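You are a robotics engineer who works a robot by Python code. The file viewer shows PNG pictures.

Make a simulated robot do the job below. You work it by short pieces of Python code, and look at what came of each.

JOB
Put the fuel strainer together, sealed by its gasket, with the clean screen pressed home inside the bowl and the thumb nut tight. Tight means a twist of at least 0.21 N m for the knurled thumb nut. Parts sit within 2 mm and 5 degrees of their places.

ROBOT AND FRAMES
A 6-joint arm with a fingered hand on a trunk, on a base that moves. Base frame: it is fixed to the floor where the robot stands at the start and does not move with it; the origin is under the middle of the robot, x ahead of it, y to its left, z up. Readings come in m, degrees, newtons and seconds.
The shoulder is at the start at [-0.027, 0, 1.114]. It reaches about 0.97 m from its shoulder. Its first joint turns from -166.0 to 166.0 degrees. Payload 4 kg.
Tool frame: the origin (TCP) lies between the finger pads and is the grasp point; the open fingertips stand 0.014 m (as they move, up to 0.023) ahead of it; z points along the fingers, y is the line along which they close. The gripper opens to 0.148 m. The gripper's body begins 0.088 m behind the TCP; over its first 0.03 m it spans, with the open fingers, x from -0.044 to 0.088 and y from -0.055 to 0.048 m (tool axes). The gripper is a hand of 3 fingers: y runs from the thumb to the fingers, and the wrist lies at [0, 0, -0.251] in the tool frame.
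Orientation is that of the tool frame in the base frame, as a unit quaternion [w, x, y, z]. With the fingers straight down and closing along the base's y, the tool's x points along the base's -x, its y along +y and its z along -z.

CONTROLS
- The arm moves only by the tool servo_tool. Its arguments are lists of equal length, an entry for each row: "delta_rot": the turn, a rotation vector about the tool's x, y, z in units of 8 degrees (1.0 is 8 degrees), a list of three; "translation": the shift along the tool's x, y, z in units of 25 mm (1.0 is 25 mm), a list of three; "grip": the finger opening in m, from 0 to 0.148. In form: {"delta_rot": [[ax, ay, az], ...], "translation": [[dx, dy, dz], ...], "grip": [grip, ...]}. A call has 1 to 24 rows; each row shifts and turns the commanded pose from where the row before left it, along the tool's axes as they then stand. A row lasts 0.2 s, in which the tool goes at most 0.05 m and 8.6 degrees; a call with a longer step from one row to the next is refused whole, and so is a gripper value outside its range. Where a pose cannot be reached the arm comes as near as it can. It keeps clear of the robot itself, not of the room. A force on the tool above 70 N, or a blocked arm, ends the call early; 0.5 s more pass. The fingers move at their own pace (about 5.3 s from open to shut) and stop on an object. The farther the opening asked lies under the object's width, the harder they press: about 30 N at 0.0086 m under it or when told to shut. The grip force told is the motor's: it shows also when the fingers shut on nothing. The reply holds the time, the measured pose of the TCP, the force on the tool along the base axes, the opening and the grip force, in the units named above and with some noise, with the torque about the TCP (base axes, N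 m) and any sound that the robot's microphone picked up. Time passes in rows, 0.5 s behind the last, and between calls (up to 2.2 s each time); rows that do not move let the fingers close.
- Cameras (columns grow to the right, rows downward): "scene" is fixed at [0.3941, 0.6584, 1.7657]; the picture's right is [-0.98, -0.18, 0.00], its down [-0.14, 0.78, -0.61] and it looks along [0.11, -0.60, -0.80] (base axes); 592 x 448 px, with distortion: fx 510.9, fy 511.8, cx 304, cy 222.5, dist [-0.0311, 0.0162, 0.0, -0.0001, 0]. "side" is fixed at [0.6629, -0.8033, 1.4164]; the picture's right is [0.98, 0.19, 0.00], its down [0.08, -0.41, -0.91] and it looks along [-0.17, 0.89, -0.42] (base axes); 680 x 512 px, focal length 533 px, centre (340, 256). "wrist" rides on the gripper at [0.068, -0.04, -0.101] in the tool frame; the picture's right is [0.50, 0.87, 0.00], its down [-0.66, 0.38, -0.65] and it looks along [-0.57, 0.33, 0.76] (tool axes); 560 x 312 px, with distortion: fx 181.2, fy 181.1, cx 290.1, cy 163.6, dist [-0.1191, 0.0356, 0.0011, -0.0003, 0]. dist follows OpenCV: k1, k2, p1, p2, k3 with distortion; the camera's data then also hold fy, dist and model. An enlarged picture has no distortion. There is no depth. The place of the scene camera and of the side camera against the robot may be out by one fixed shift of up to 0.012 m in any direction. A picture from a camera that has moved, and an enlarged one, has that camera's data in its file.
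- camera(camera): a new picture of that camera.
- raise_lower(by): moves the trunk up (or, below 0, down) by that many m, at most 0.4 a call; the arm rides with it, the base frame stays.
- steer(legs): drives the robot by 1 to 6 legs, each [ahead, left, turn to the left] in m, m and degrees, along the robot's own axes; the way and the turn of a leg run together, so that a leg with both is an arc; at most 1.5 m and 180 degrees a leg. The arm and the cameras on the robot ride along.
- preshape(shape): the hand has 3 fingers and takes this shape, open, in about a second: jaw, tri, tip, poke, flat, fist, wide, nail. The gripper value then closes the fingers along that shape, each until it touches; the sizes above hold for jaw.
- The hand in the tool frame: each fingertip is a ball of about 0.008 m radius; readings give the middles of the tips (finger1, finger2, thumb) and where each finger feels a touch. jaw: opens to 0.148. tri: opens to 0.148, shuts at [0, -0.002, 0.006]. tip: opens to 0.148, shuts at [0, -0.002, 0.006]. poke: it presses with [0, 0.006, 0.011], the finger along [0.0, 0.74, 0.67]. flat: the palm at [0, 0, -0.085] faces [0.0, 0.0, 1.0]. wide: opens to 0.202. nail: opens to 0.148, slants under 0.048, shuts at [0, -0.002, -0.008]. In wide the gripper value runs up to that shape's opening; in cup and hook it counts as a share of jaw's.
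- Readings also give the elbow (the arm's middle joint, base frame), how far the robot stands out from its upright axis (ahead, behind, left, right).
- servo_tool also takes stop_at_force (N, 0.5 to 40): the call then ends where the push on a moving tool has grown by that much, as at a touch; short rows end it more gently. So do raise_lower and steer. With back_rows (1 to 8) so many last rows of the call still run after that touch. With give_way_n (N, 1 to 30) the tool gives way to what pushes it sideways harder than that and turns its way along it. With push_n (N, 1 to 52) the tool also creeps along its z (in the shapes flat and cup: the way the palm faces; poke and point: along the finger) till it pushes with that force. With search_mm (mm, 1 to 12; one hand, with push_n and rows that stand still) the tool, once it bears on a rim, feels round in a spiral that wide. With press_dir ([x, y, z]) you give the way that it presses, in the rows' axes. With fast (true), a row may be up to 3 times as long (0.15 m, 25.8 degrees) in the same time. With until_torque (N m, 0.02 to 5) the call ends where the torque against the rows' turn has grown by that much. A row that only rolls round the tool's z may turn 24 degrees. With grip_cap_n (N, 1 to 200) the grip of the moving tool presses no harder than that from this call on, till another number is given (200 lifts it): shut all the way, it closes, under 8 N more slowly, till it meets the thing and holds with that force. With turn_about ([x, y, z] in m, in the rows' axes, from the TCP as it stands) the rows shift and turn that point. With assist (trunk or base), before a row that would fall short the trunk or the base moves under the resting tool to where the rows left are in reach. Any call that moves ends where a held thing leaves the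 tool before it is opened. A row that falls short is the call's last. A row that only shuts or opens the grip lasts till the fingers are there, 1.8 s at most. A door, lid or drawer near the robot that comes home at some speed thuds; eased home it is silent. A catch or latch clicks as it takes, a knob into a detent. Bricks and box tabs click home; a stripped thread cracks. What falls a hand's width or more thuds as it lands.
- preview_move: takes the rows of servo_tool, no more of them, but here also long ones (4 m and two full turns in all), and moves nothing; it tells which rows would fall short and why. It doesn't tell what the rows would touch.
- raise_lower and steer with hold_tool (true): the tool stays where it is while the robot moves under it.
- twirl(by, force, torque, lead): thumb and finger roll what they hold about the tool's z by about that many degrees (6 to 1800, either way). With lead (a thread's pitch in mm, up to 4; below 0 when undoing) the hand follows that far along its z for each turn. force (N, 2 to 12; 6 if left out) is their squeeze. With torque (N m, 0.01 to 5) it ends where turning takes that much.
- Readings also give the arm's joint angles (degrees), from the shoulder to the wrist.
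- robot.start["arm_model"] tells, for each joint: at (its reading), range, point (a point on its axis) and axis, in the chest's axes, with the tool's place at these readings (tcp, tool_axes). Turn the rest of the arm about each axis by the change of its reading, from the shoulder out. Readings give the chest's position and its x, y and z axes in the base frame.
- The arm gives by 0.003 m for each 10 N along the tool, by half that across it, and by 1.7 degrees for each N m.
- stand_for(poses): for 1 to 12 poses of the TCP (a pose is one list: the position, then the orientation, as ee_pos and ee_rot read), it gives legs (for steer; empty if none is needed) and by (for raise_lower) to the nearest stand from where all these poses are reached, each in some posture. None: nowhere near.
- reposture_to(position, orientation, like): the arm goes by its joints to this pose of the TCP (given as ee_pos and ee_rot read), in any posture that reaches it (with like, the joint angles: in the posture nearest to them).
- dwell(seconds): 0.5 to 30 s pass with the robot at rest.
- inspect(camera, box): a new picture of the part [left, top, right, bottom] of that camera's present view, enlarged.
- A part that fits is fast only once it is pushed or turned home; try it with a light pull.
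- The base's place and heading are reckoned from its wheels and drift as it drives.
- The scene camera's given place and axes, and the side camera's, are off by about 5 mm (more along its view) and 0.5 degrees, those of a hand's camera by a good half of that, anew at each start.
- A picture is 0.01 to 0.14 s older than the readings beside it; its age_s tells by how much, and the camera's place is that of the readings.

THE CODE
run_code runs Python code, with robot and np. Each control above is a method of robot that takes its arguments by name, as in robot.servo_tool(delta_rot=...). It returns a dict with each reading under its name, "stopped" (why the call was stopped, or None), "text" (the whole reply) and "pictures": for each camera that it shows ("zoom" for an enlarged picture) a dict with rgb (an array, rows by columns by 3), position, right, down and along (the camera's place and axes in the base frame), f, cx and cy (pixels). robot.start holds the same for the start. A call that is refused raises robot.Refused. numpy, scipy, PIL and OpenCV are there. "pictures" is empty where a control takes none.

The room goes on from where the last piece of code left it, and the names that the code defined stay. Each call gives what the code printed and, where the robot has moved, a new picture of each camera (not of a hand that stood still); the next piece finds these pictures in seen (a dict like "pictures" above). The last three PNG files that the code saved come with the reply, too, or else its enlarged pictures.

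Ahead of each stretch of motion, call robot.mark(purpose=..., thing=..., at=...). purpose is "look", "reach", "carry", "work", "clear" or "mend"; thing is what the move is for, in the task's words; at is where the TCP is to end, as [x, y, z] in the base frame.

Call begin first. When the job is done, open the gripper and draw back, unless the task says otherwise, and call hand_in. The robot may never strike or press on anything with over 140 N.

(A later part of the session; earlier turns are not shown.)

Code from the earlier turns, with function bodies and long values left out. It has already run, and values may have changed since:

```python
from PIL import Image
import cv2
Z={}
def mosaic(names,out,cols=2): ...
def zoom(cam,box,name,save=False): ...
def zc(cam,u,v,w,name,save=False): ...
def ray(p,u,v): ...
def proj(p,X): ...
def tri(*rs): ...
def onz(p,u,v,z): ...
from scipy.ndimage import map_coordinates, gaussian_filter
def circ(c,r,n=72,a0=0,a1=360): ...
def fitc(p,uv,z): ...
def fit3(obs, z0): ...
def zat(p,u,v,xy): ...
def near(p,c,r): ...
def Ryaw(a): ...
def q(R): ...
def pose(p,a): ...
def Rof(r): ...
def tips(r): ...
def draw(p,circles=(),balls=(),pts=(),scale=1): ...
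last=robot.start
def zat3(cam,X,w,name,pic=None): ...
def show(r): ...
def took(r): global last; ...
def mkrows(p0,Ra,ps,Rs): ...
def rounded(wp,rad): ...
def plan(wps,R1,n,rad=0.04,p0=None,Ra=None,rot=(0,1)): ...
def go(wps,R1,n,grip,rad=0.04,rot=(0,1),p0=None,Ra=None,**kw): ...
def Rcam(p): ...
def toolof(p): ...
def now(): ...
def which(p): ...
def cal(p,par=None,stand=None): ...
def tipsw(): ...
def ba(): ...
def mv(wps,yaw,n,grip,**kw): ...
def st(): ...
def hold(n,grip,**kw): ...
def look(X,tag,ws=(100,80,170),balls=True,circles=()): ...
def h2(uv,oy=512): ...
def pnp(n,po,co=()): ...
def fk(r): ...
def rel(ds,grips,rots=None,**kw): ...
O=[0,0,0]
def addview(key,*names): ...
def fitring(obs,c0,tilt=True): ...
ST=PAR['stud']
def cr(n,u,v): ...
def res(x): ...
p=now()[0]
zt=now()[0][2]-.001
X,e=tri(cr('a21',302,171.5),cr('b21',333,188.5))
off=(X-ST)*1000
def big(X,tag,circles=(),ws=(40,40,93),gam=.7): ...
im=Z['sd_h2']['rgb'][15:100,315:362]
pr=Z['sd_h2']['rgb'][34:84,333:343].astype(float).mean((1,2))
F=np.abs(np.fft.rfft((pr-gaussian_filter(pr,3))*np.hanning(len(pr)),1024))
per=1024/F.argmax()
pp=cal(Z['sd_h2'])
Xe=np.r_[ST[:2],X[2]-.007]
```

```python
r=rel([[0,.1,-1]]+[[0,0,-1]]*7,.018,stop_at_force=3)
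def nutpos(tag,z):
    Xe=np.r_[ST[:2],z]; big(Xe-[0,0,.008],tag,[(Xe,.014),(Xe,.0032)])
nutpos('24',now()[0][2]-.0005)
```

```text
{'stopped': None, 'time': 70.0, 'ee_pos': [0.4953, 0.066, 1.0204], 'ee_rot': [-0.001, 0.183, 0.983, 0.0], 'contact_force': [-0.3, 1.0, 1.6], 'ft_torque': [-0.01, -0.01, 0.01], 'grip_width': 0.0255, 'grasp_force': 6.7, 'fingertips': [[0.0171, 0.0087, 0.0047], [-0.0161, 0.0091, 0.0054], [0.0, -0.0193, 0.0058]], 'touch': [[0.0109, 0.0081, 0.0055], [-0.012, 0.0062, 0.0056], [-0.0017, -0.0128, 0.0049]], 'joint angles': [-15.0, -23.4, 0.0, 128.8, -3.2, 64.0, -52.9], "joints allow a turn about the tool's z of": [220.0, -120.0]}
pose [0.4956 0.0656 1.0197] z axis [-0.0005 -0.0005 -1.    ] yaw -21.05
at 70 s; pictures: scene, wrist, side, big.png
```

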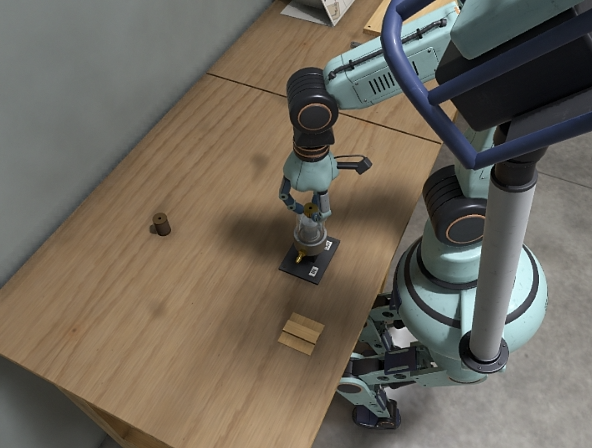

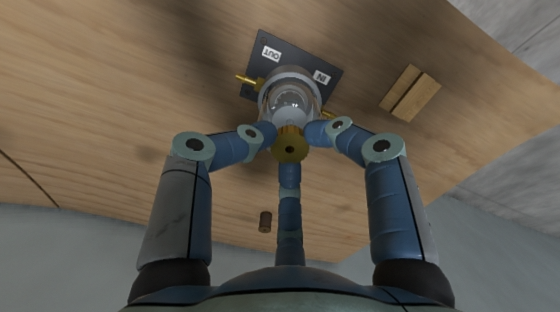

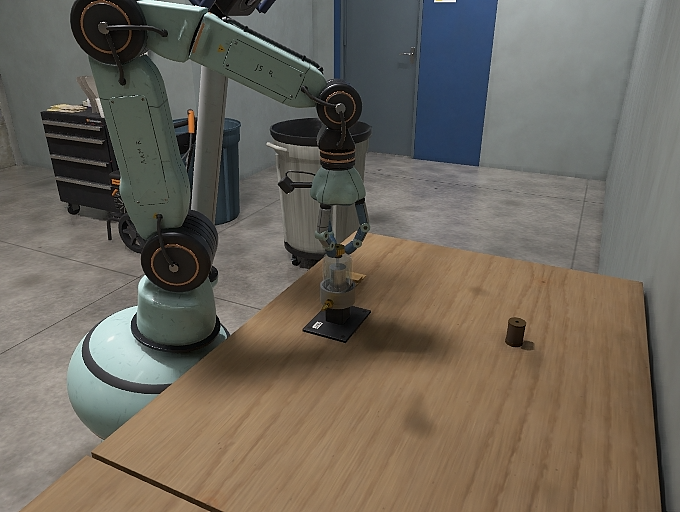

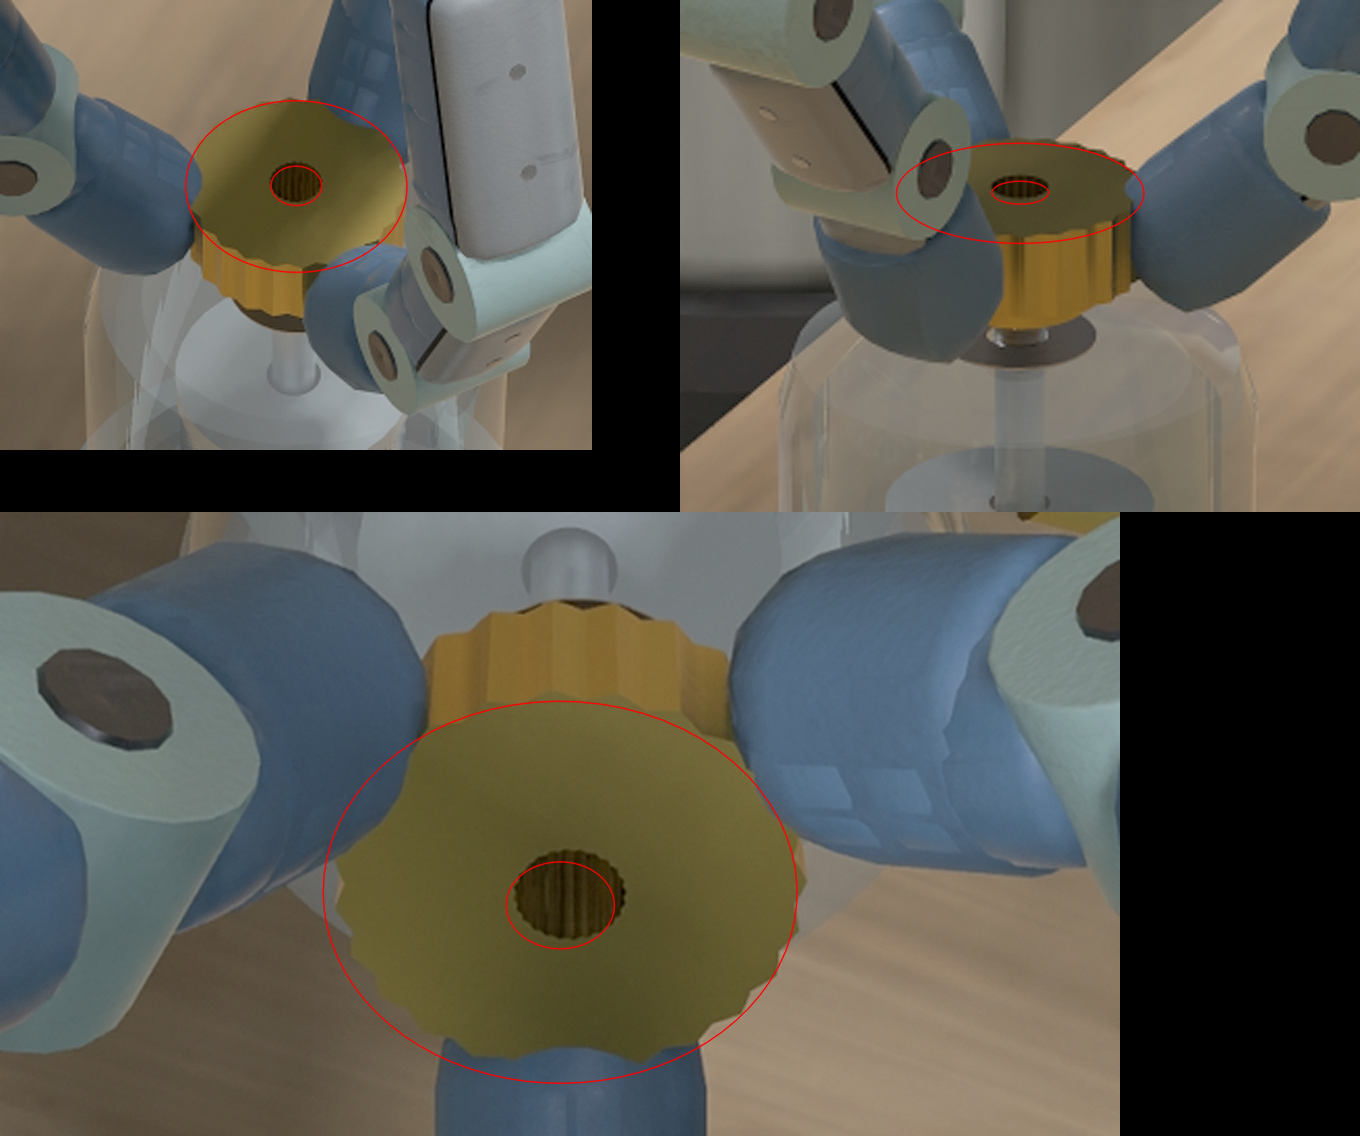

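```python
X24,_=tri(cr('a24',295.5,182),cr('b24',339.5,186.5)); print(X24)
robot.mark(purpose='work',thing='thumb nut',at=[0.496,0.0657,1.015])
r=took(robot.twirl(by=360,force=6,torque=0.25,lead=1.0)); print(r['text']); st()
nutpos('25',X24[2])
```

```text
[0.4969 0.0652 1.0198]
{'stopped': None, 'time': 86.1, 'ee_pos': [0.4957, 0.066, 1.0182], 'ee_rot': [0.001, 0.984, -0.179, -0.004], 'contact_force': [0.3, 0.1, 0.0], 'mean force': [-0.22, -0.18, 0.1], 'ft_torque': [-0.03, 0.0, -0.01], 'grip_width': 0.0359, 'grasp_force': 0.0, 'fingertips': [[0.0216, 0.0118, 0.0053], [-0.0217, 0.0128, 0.006], [0.0008, -0.0249, 0.005]], 'joint angles': [-14.6, -23.1, 0.0, 128.7, -3.0, 64.1, 126.2], 'fingers rolled': 360.0, 'strokes': 3}
time: 86.1
ee_pos: [0.4957, 0.066, 1.0182]
ee_rot: [0.001, 0.984, -0.179, -0.004]
contact_force: [0.3, 0.1, 0.0]
mean force: [-0.22, -0.18, 0.1]
ft_torque: [-0.03, 0.0, -0.01]
grip_width: 0.0359
grasp_force: 0.0
shape: tip
fingertips: [[0.0216, 0.0118, 0.0053], [-0.0217, 0.0128, 0.006], [0.0008, -0.0249, 0.005]]
joint angles: [-14.6, -23.1, 0.0, 128.7, -3.0, 64.1, 126.2]
elbow: [0.1831, -0.0217, 1.3898]
trunk travel left (down, up): [-0.165, 0.152]
robot x, y, heading: [0.2591, 0.0061, 0.0]
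stands out: [0.345, 0.314, 0.351, 0.26]
chest position: [0.1903, 0.009, 1.0201]
chest axes: [[0.9816, -0.0001, -0.1909], [0.0001, 1.0, 0.0], [0.1909, 0.0, 0.9816]]
fingers rolled: 360.0
strokes: 3
pose [0.4959 0.0656 1.0193] z axis [-0.0077 -0.0011 -1.    ] yaw 159.4
at 86 s; pictures: scene, wrist, side, big.png
```

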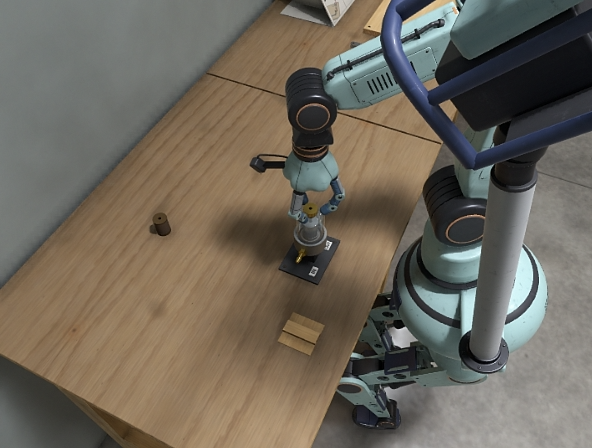

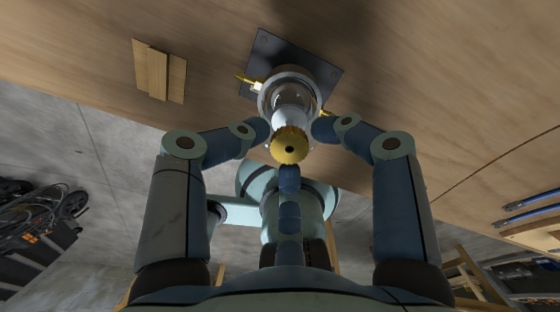

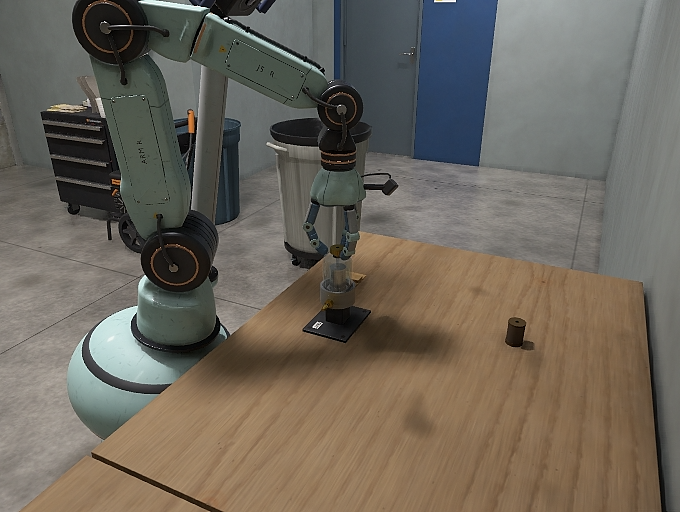

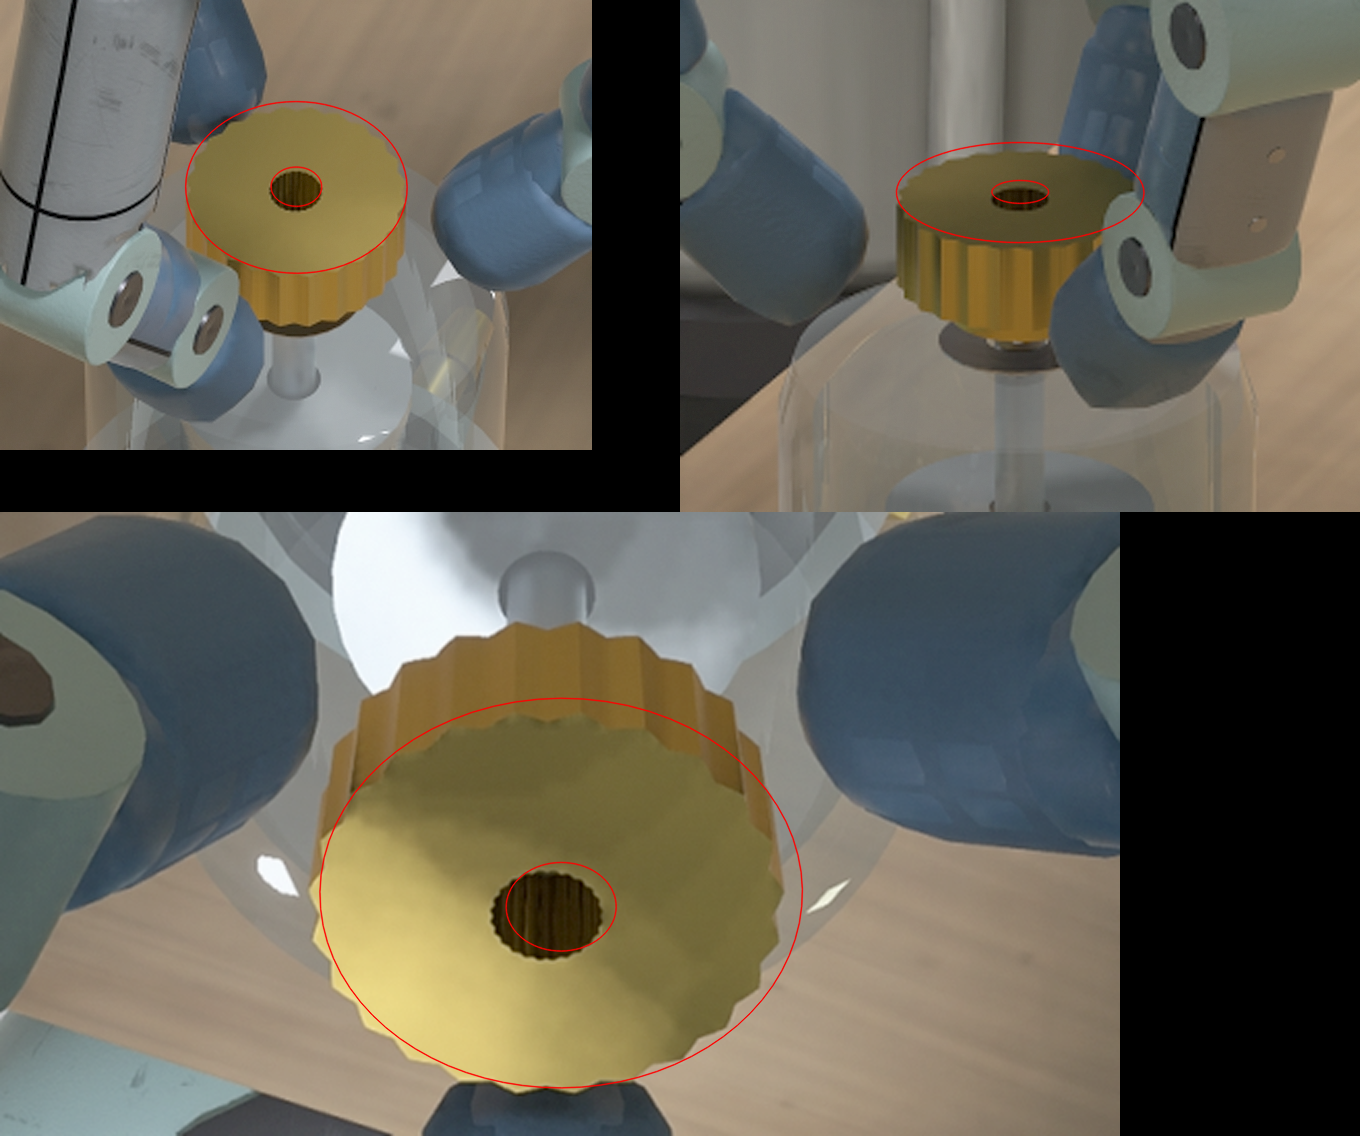

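```python
X25,_=tri(cr('a25',295.5,191),cr('b25',339.5,198.5)); print(X25)
def spin(deg,grip,lead=0.,tail=None,step=24,**kw):
    n=int(np.ceil(abs(deg)/step))+1; w=np.r_[.5,np.ones(n-2),.5]; a=deg*w/w.sum()
    dr=[[0,0,float(x/8)] for x in a]; tr=[[0,0,float(x/360*lead/25)] for x in a]; g=[grip]*n
    if tail is not None: dr+=[O]; tr+=[O]; g+=[tail]
    r=took(robot.servo_tool(delta_rot=dr,translation=tr,grip=g,**kw)); st(); return r
def rewind(cap): return spin(-160-last['joint angles'][6],.036,tail=.018,grip_cap_n=cap)
r=rewind(8)
try: r=spin(318,.018,lead=1.0,until_torque=0.12)
except robot.Refused as ex: print('refused',ex)
nutpos('26',X25[2]-.0009)
```

```text
[0.4969 0.0653 1.0189]
{'stopped': None, 'time': 90.4, 'ee_pos': [0.4958, 0.0662, 1.0187], 'ee_rot': [-0.003, -0.678, 0.735, -0.001], 'contact_force': [0.9, 0.1, 0.1], 'ft_torque': [0.02, 0.02, 0.01], 'grip_width': 0.0256, 'grasp_force': 6.4, 'fingertips': [[0.0163, 0.0085, 0.0047], [-0.0172, 0.0089, 0.0057], [-0.0001, -0.0194, 0.0047]], 'touch': [[0.0106, 0.006, 0.0053], [-0.011, 0.0069, 0.0063], [0.0003, -0.0138, 0.0054]], 'joint angles': [-15.0, -23.1, 0.0, 128.7, -3.3, 64.1, -159.2], "joints allow a turn about the tool's z of": [330.0, -10.0]}
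pose [0.4969 0.0676 1.0199] z axis [-0.007  -0.0051 -1.    ] yaw 85.18
{'stopped': None, 'time': 93.9, 'ee_pos': [0.4948, 0.0664, 1.0185], 'ee_rot': [0.004, 0.896, -0.444, 0.0], 'contact_force': [2.8, -2.3, 0.0], 'ft_torque': [-0.01, -0.01, 0.01], 'grip_width': 0.0266, 'grasp_force': 7.8, 'fingertips': [[0.0163, 0.0085, 0.0047], [-0.0163, 0.0092, 0.0051], [-0.0001, -0.0194, 0.0047]], 'touch': [[0.0102, 0.0069, 0.0057], [-0.0112, 0.0072, 0.0042], [-0.0013, -0.0135, 0.0054]], 'joint angles': [-15.3, -23.2, 0.0, 129.0, -3.7, 63.8, 159.4], "joints allow a turn about the tool's z of": [10.0, -330.0]}
pose [0.4963 0.067  1.0175] z axis [-0.0009 -0.0083 -1.    ] yaw 127.14
at 94 s; pictures: scene, wrist, side, big.png
```

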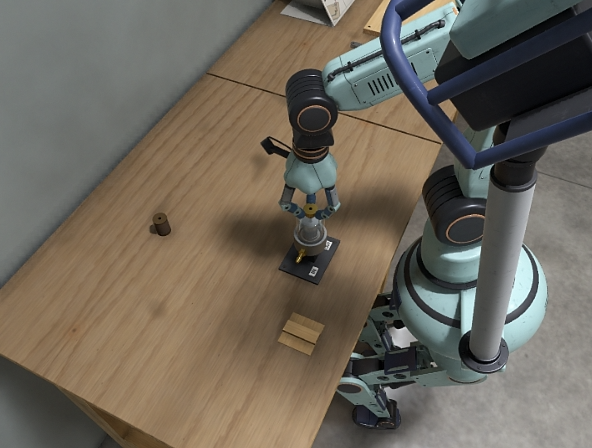

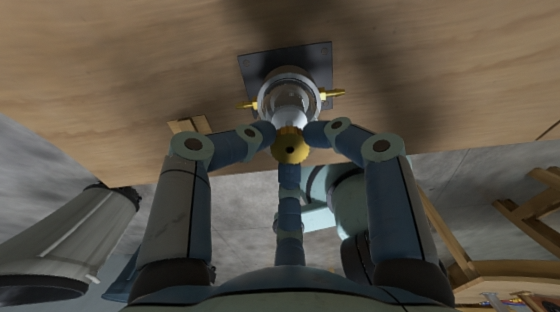

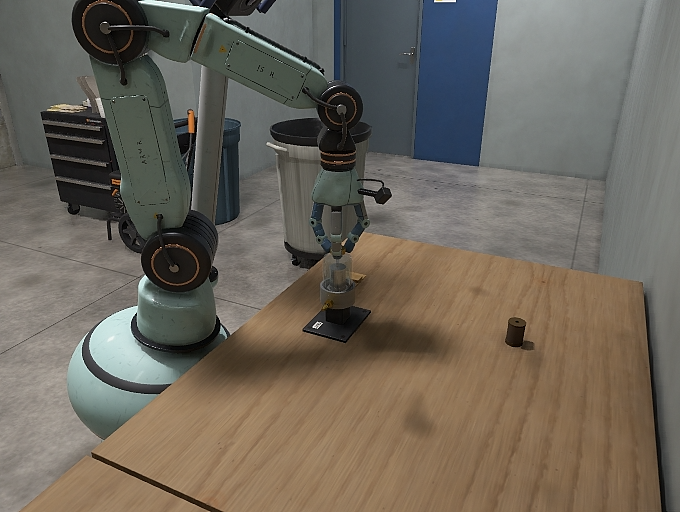

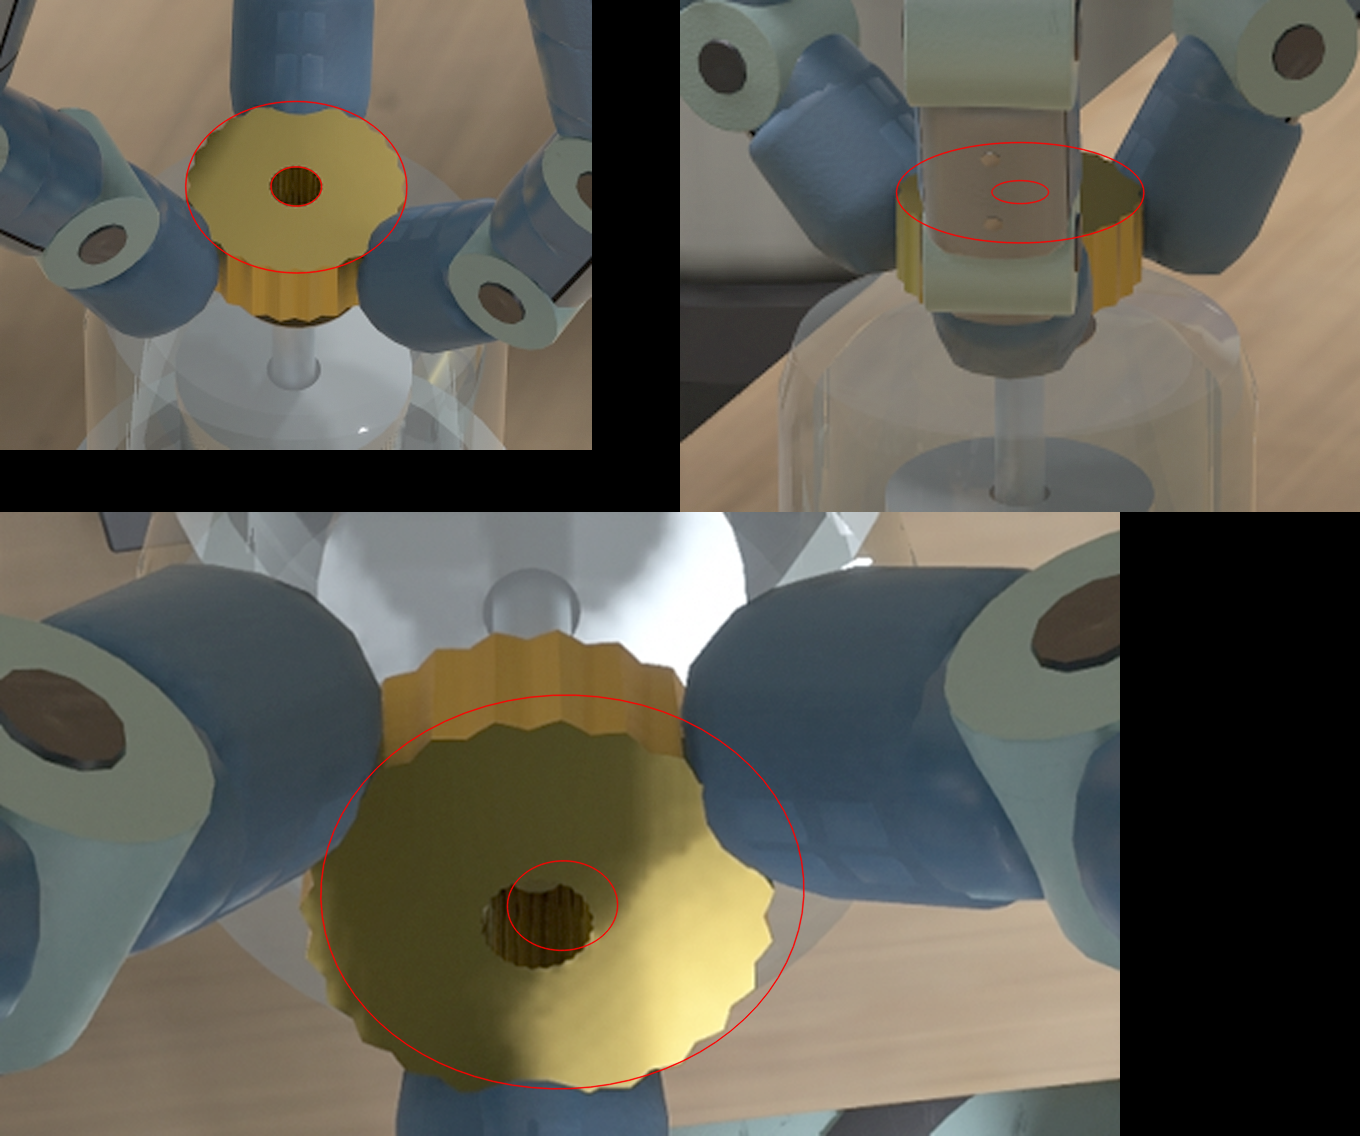

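```python
def stroke(shift=O,cap=8,ut=0.12,deg=318):
    rel([shift,O] if any(shift) else [O],.036); rewind(cap); return spin(deg,.018,lead=1.0,until_torque=ut)
zn=X25[2]-.0009
r=stroke([.3,-.3,0]); zn-=.00088
if r['stopped'] is None and abs(r['ft_torque'][2])<.06 and np.linalg.norm(r['contact_force'])<6:
    r=stroke(); zn-=.00088
nutpos('27',zn); print(zn)
```

```text
{'stopped': None, 'time': 95.2, 'ee_pos': [0.4947, 0.0664, 1.0185], 'ee_rot': [0.003, 0.897, -0.442, -0.001], 'contact_force': [0.2, 0.9, 0.3], 'ft_torque': [-0.03, 0.0, 0.0], 'grip_width': 0.0345, 'grasp_force': 0.0, 'fingertips': [[0.0216, 0.0132, 0.0057], [-0.0222, 0.0127, 0.0066], [-0.0001, -0.0261, 0.0058]], 'joint angles': [-15.0, -23.1, 0.0, 128.9, -3.4, 63.8, 158.7], "joints allow a turn about the tool's z of": [10.0, -330.0]}
pose [0.4963 0.0658 1.0166] z axis [-0.0037 -0.0042 -1.    ] yaw 127.35
{'stopped': None, 'time': 99.6, 'ee_pos': [0.4952, 0.066, 1.0171], 'ee_rot': [-0.002, -0.683, 0.731, 0.0], 'contact_force': [2.1, -0.3, 0.2], 'ft_torque': [0.0, -0.02, -0.03], 'grip_width': 0.0223, 'grasp_force': 5.7, 'fingertips': [[0.0157, 0.0092, 0.006], [-0.0162, 0.0105, 0.0057], [0.0003, -0.0196, 0.0062]], 'touch': [[0.0099, 0.0065, 0.0052], [-0.0121, 0.0085, 0.0054], [-0.0008, -0.0143, 0.0061]], 'joint angles': [-14.8, -23.2, 0.0, 129.1, -3.2, 63.7, -160.1], "joints allow a turn about the tool's z of": [330.0, -10.0]}
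pose [0.4972 0.0663 1.0181] z axis [-0.0046 -0.0023 -1.    ] yaw 85.88
{'stopped': None, 'time': 103.2, 'ee_pos': [0.4957, 0.0659, 1.0157], 'ee_rot': [0.002, 0.898, -0.44, 0.001], 'contact_force': [3.7, -1.5, -0.4], 'ft_torque': [0.02, -0.05, 0.05], 'grip_width': 0.0235, 'grasp_force': 7.9, 'fingertips': [[0.0154, 0.0088, 0.0053], [-0.017, 0.01, 0.0048], [0.0001, -0.0189, 0.0057]], 'touch': [[0.0098, 0.0072, 0.0041], [-0.0124, 0.0068, 0.0054], [-0.0012, -0.0142, 0.0061]], 'joint angles': [-14.8, -23.1, 0.0, 129.2, -3.3, 63.4, 158.1], "joints allow a turn about the tool's z of": [10.0, -330.0]}
pose [0.4968 0.0651 1.0168] z axis [-0.0042 -0.0035 -1.    ] yaw 127.79
{'stopped': None, 'time': 104.1, 'ee_pos': [0.4952, 0.0664, 1.0158], 'ee_rot': [0.001, 0.899, -0.438, 0.0], 'contact_force': [0.4, 0.4, 0.3], 'mean force': [1.21, -0.75, -1.38], 'ft_torque': [0.03, 0.01, -0.01], 'grip_width': 0.0371, 'grasp_force': 0.0, 'fingertips': [[0.0224, 0.0134, 0.0058], [-0.0223, 0.0132, 0.0053], [-0.0002, -0.0264, 0.0061]], 'joint angles': [-14.9, -23.1, 0.0, 129.1, -3.2, 63.6, 158.0], "joints allow a turn about the tool's z of": [10.0, -330.0]}
pose [0.4958 0.0657 1.0163] z axis [-0.0024 -0.0028 -1.    ] yaw 128.05
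{'stopped': None, 'time': 108.8, 'ee_pos': [0.4965, 0.0656, 1.0159], 'ee_rot': [-0.003, -0.684, 0.73, 0.0], 'contact_force': [0.7, -0.2, 0.0], 'ft_torque': [0.03, -0.04, 0.0], 'grip_width': 0.023, 'grasp_force': 5.8, 'fingertips': [[0.0162, 0.0087, 0.0047], [-0.0167, 0.0102, 0.0055], [-0.0006, -0.0182, 0.0058]], 'touch': [[0.0106, 0.0073, 0.0051], [-0.0116, 0.0078, 0.0059], [-0.0006, -0.013, 0.0064]], 'joint angles': [-14.9, -23.0, 0.0, 129.1, -3.4, 63.6, -160.0], "joints allow a turn about the tool's z of": [330.0, -10.0]}
pose [0.4974 0.0653 1.0166] z axis [-0.0058 -0.0056 -1.    ] yaw 86.09
{'stopped': None, 'time': 112.3, 'ee_pos': [0.4974, 0.0665, 1.0159], 'ee_rot': [0.001, 0.898, -0.439, 0.0], 'contact_force': [2.9, -0.1, 0.6], 'ft_torque': [-0.02, -0.01, 0.07], 'grip_width': 0.0239, 'grasp_force': 8.3, 'fingertips': [[0.0162, 0.0087, 0.0047], [-0.0165, 0.0091, 0.0042], [-0.0006, -0.0182, 0.0058]], 'touch': [[0.011, 0.0065, 0.005], [-0.0122, 0.0067, 0.0051], [-0.0016, -0.0144, 0.0066]], 'joint angles': [-14.9, -23.1, 0.0, 129.3, -3.4, 63.2, 158.3], "joints allow a turn about the tool's z of": [10.0, -330.0]}
pose [0.4972 0.0654 1.0165] z axis [-0.0013 -0.0046 -1.    ] yaw 127.74
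1.0162813402504043
at 112 s; pictures: scene, wrist, side, big.png
```

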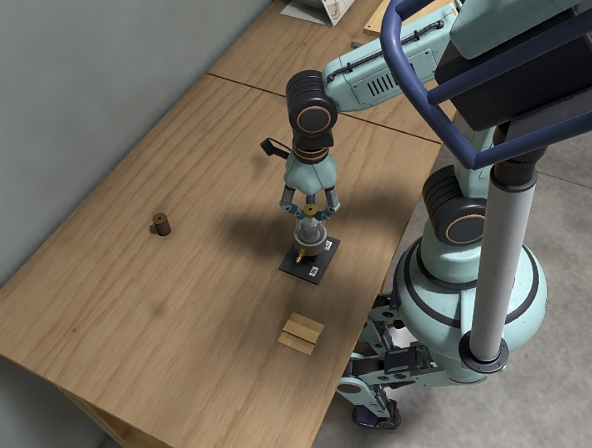

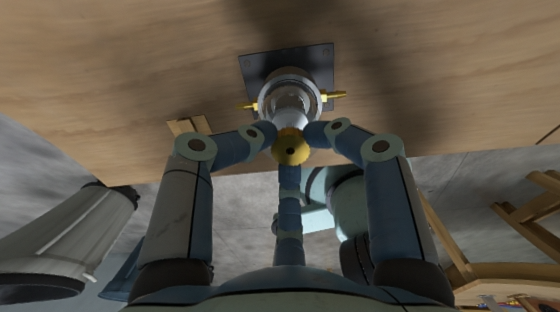

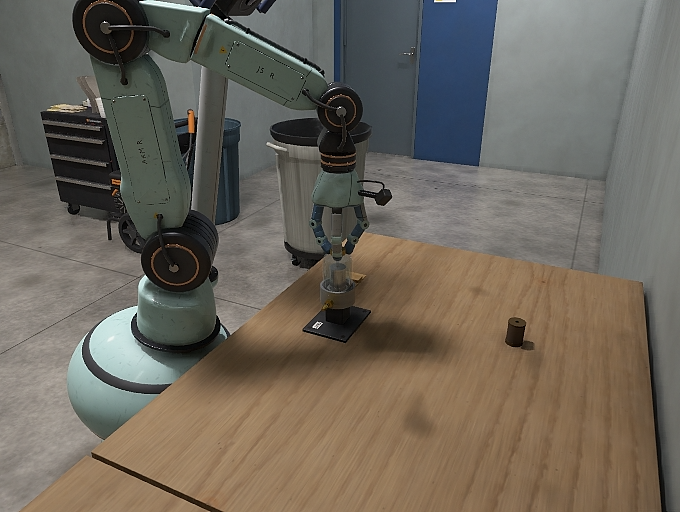

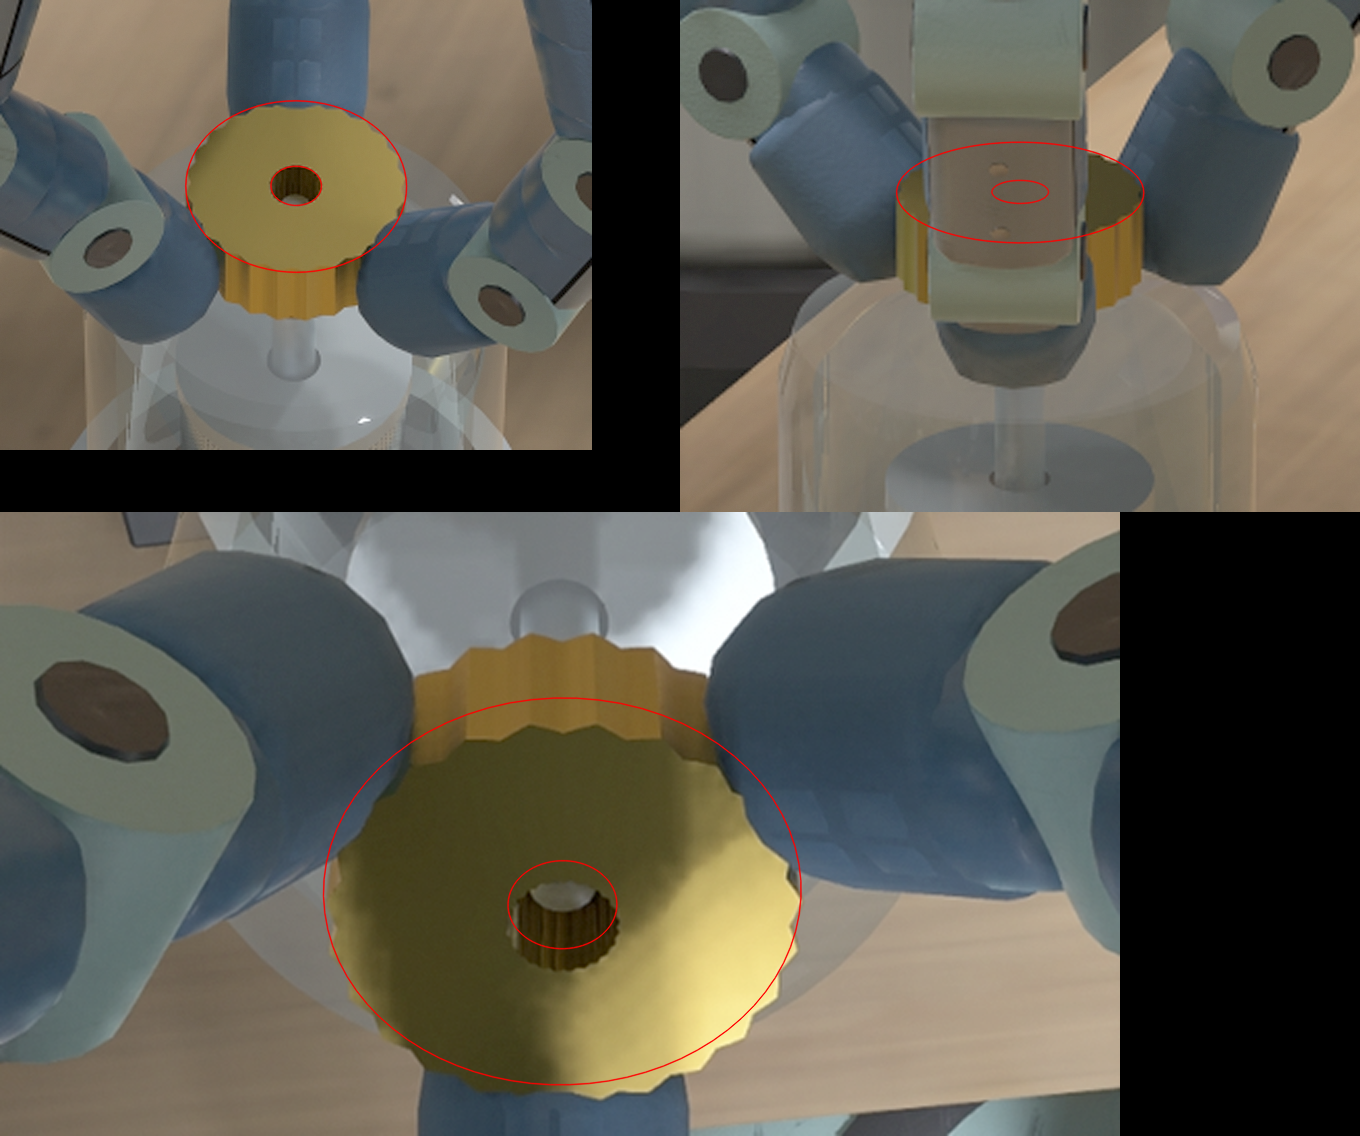

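```python
rel([O,[0,0,1.5]],.036)
r=spin(-160-last['joint angles'][6],.036,tail=.012,grip_cap_n=14)
r=spin(318,.012,lead=1.0,step=14,until_torque=0.13)
nutpos('28',zn-.00088)
```

```text
{'stopped': None, 'time': 113.5, 'ee_pos': [0.4943, 0.0655, 1.0163], 'ee_rot': [0.001, 0.899, -0.437, 0.0], 'contact_force': [0.3, -0.1, -0.6], 'ft_torque': [-0.01, 0.02, 0.01], 'grip_width': 0.0364, 'grasp_force': 0.2, 'fingertips': [[0.0216, 0.0123, 0.0038], [-0.0224, 0.0133, 0.0051], [-0.0008, -0.0268, 0.006]], 'joint angles': [-15.0, -23.2, 0.0, 129.3, -3.4, 63.4, 158.0], "joints allow a turn about the tool's z of": [10.0, -330.0]}
pose [0.4963 0.0662 1.0172] z axis [-0.002 -0.004 -1.   ] yaw 128.09
{'stopped': None, 'time': 118.6, 'ee_pos': [0.4961, 0.0673, 1.0156], 'ee_rot': [-0.002, -0.682, 0.731, 0.001], 'contact_force': [2.9, 1.1, -1.9], 'ft_torque': [0.04, -0.03, 0.0], 'grip_width': 0.0261, 'grasp_force': 14.1, 'fingertips': [[0.0154, 0.0094, 0.0051], [-0.017, 0.0092, 0.006], [-0.0001, -0.0192, 0.0048]], 'touch': [[0.011, 0.0067, 0.0053], [-0.0117, 0.0061, 0.0049], [0.0002, -0.014, 0.0053]], 'joint angles': [-14.9, -23.1, 0.0, 129.3, -3.3, 63.5, -160.0], "joints allow a turn about the tool's z of": [330.0, -10.0]}
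pose [0.4962 0.0656 1.0149] z axis [-0.0056 -0.0051 -1.    ] yaw 86.09
{'stopped': None, 'time': 123.8, 'ee_pos': [0.4965, 0.0676, 1.0156], 'ee_rot': [0.003, 0.898, -0.439, -0.001], 'contact_force': [1.9, 0.2, -5.4], 'ft_torque': [-0.01, 0.02, 0.03], 'grip_width': 0.0255, 'grasp_force': 14.1, 'fingertips': [[0.0154, 0.0094, 0.0051], [-0.017, 0.0092, 0.006], [-0.0001, -0.0192, 0.0048]], 'touch': [[0.0113, 0.0059, 0.0044], [-0.0116, 0.0067, 0.0053], [0.0006, -0.0146, 0.0043]], 'joint angles': [-15.0, -23.0, 0.0, 129.2, -3.4, 63.5, 158.3], "joints allow a turn about the tool's z of": [10.0, -330.0]}
pose [0.4971 0.0666 1.0161] z axis [-0.0046 -0.0046 -1.    ] yaw 127.77
at 124 s; pictures: scene, wrist, side, big.png
```

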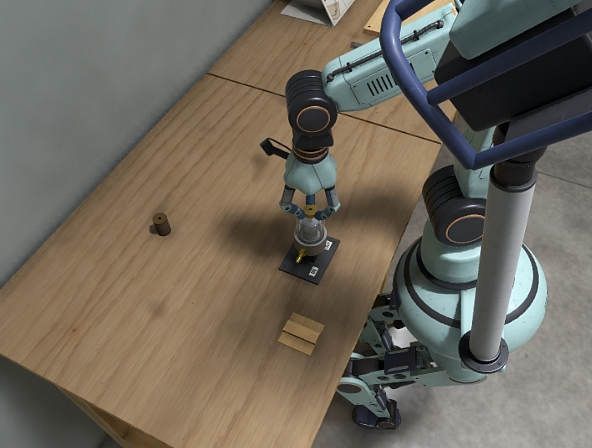

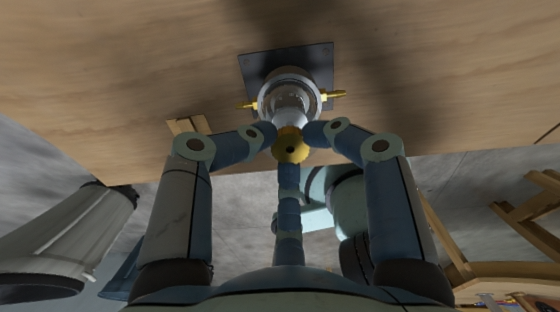

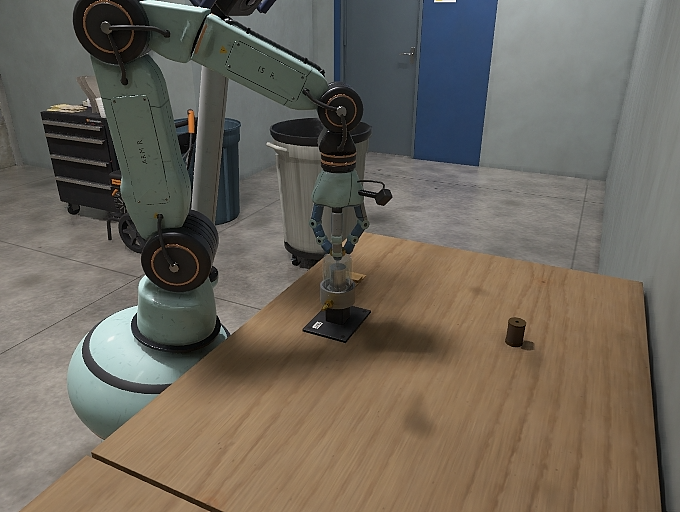

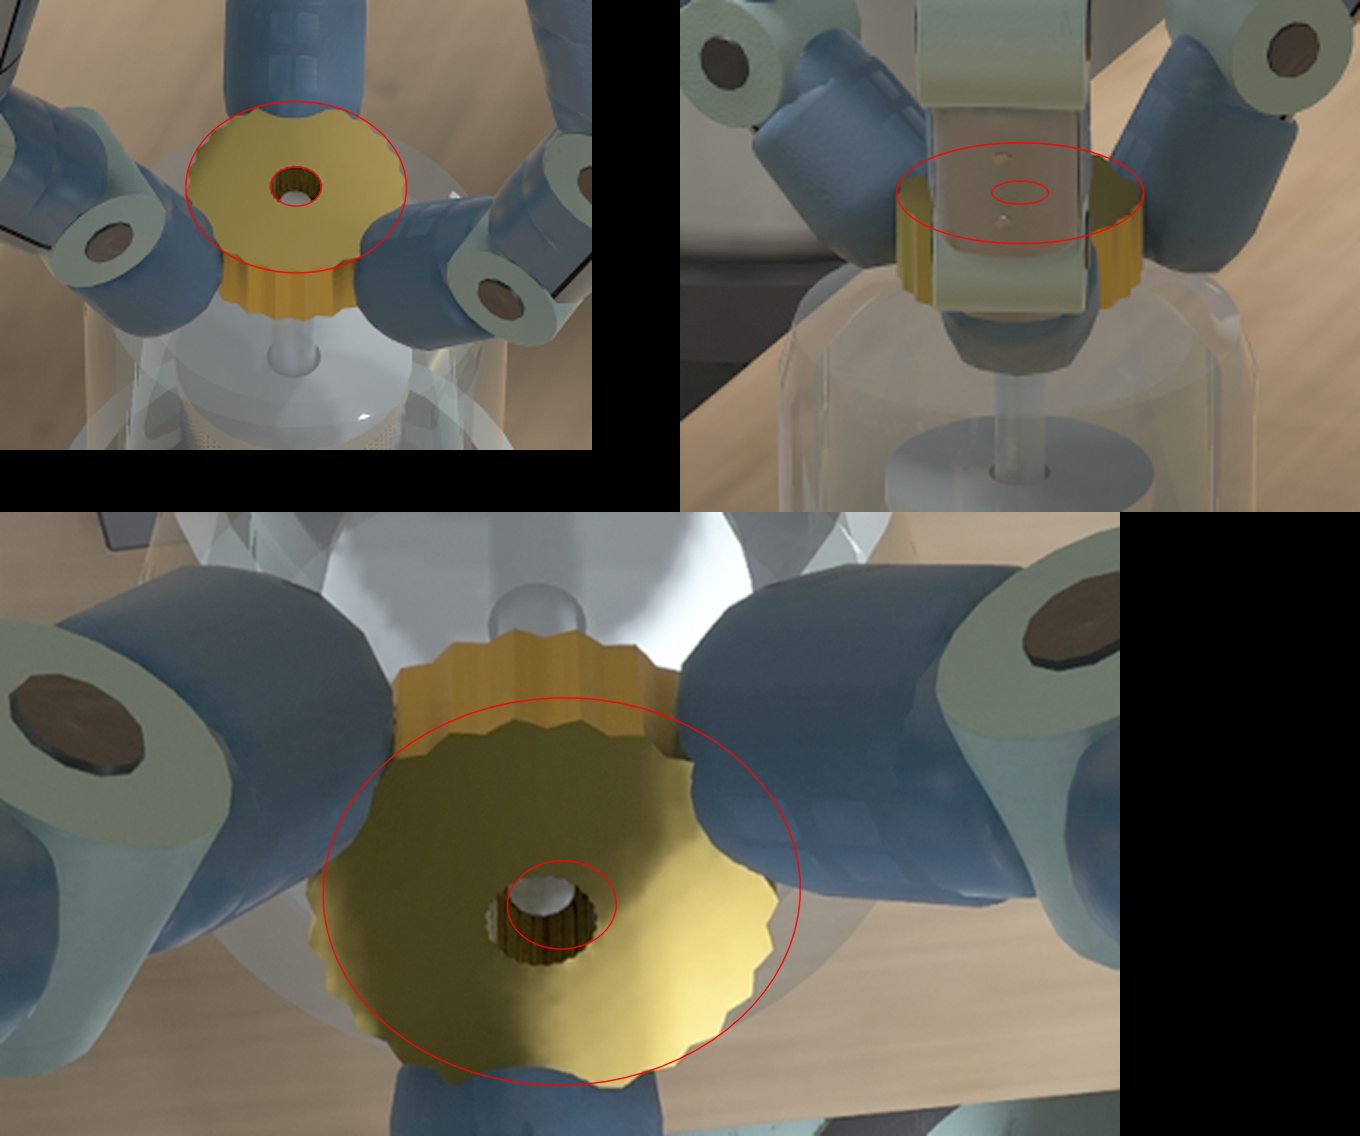

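```python
zn-=.00088
rel([O],.036)
r=spin(-160-last['joint angles'][6],.036,tail=.012,grip_cap_n=14)
nutpos('29',zn); Image.open('big.png').save('m1.png')
r=spin(250,.012,lead=1.0,step=11,until_torque=0.13)
nutpos('30',zn-(last['joint angles'][6]+160)/360e3)
```

```text
{'stopped': None, 'time': 126.5, 'ee_pos': [0.4953, 0.0664, 1.0142], 'ee_rot': [0.003, 0.898, -0.439, -0.001], 'contact_force': [-0.3, -0.5, 2.5], 'mean force': [0.23, 0.19, 0.2], 'ft_torque': [-0.01, -0.01, 0.02], 'grip_width': 0.0351, 'grasp_force': 0.0, 'fingertips': [[0.0219, 0.0129, 0.0061], [-0.0227, 0.0129, 0.0062], [-0.0004, -0.0258, 0.0061]], 'touch': [[0.0213, 0.0109, 0.0148], [-0.023, 0.0103, 0.0148], None], 'joint angles': [-15.0, -22.8, 0.0, 129.2, -3.5, 63.3, 158.4], "joints allow a turn about the tool's z of": [10.0, -330.0]}
pose [0.4975 0.0661 1.0147] z axis [-0.0033 -0.0071 -1.    ] yaw 127.72
{'stopped': None, 'time': 131.2, 'ee_pos': [0.4962, 0.0654, 1.0182], 'ee_rot': [-0.002, -0.685, 0.728, -0.002], 'contact_force': [1.7, 1.1, 0.5], 'ft_torque': [-0.01, -0.01, -0.01], 'grip_width': 0.0238, 'grasp_force': 10.5, 'fingertips': [[0.016, 0.0092, 0.0048], [-0.0169, 0.0099, 0.0059], [-0.0006, -0.0199, 0.0064]], 'touch': [[0.0106, 0.0056, 0.0052], [-0.0119, 0.0084, 0.0049], [0.0011, -0.0127, 0.006]], 'joint angles': [-15.0, -23.2, 0.0, 129.2, -3.5, 63.5, -160.1], "joints allow a turn about the tool's z of": [330.0, -10.0]}
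pose [0.4962 0.0664 1.0173] z axis [-0.0004 -0.0055 -1.    ] yaw 86.32
{'stopped': None, 'time': 136.3, 'ee_pos': [0.4957, 0.0667, 1.0171], 'ee_rot': [0.001, 0.99, 0.143, -0.003], 'contact_force': [0.5, 3.7, -0.3], 'ft_torque': [0.02, -0.02, 0.14], 'grip_width': 0.0248, 'grasp_force': 13.7, 'fingertips': [[0.017, 0.0057, 0.0051], [-0.0153, 0.0104, 0.0053], [-0.0003, -0.0191, 0.0042]], 'touch': [[0.0124, 0.005, 0.005], [-0.0106, 0.0075, 0.0062], [-0.0004, -0.0146, 0.0039]], 'joint angles': [-14.9, -23.1, 0.0, 129.3, -3.3, 63.5, 89.7], "joints allow a turn about the tool's z of": [80.0, -260.0]}
pose [0.4958 0.0653 1.0155] z axis [-0.0033 -0.0045 -1.    ] yaw -163.73
at 136 s; pictures: scene, wrist, side, m1.png, big.png
```

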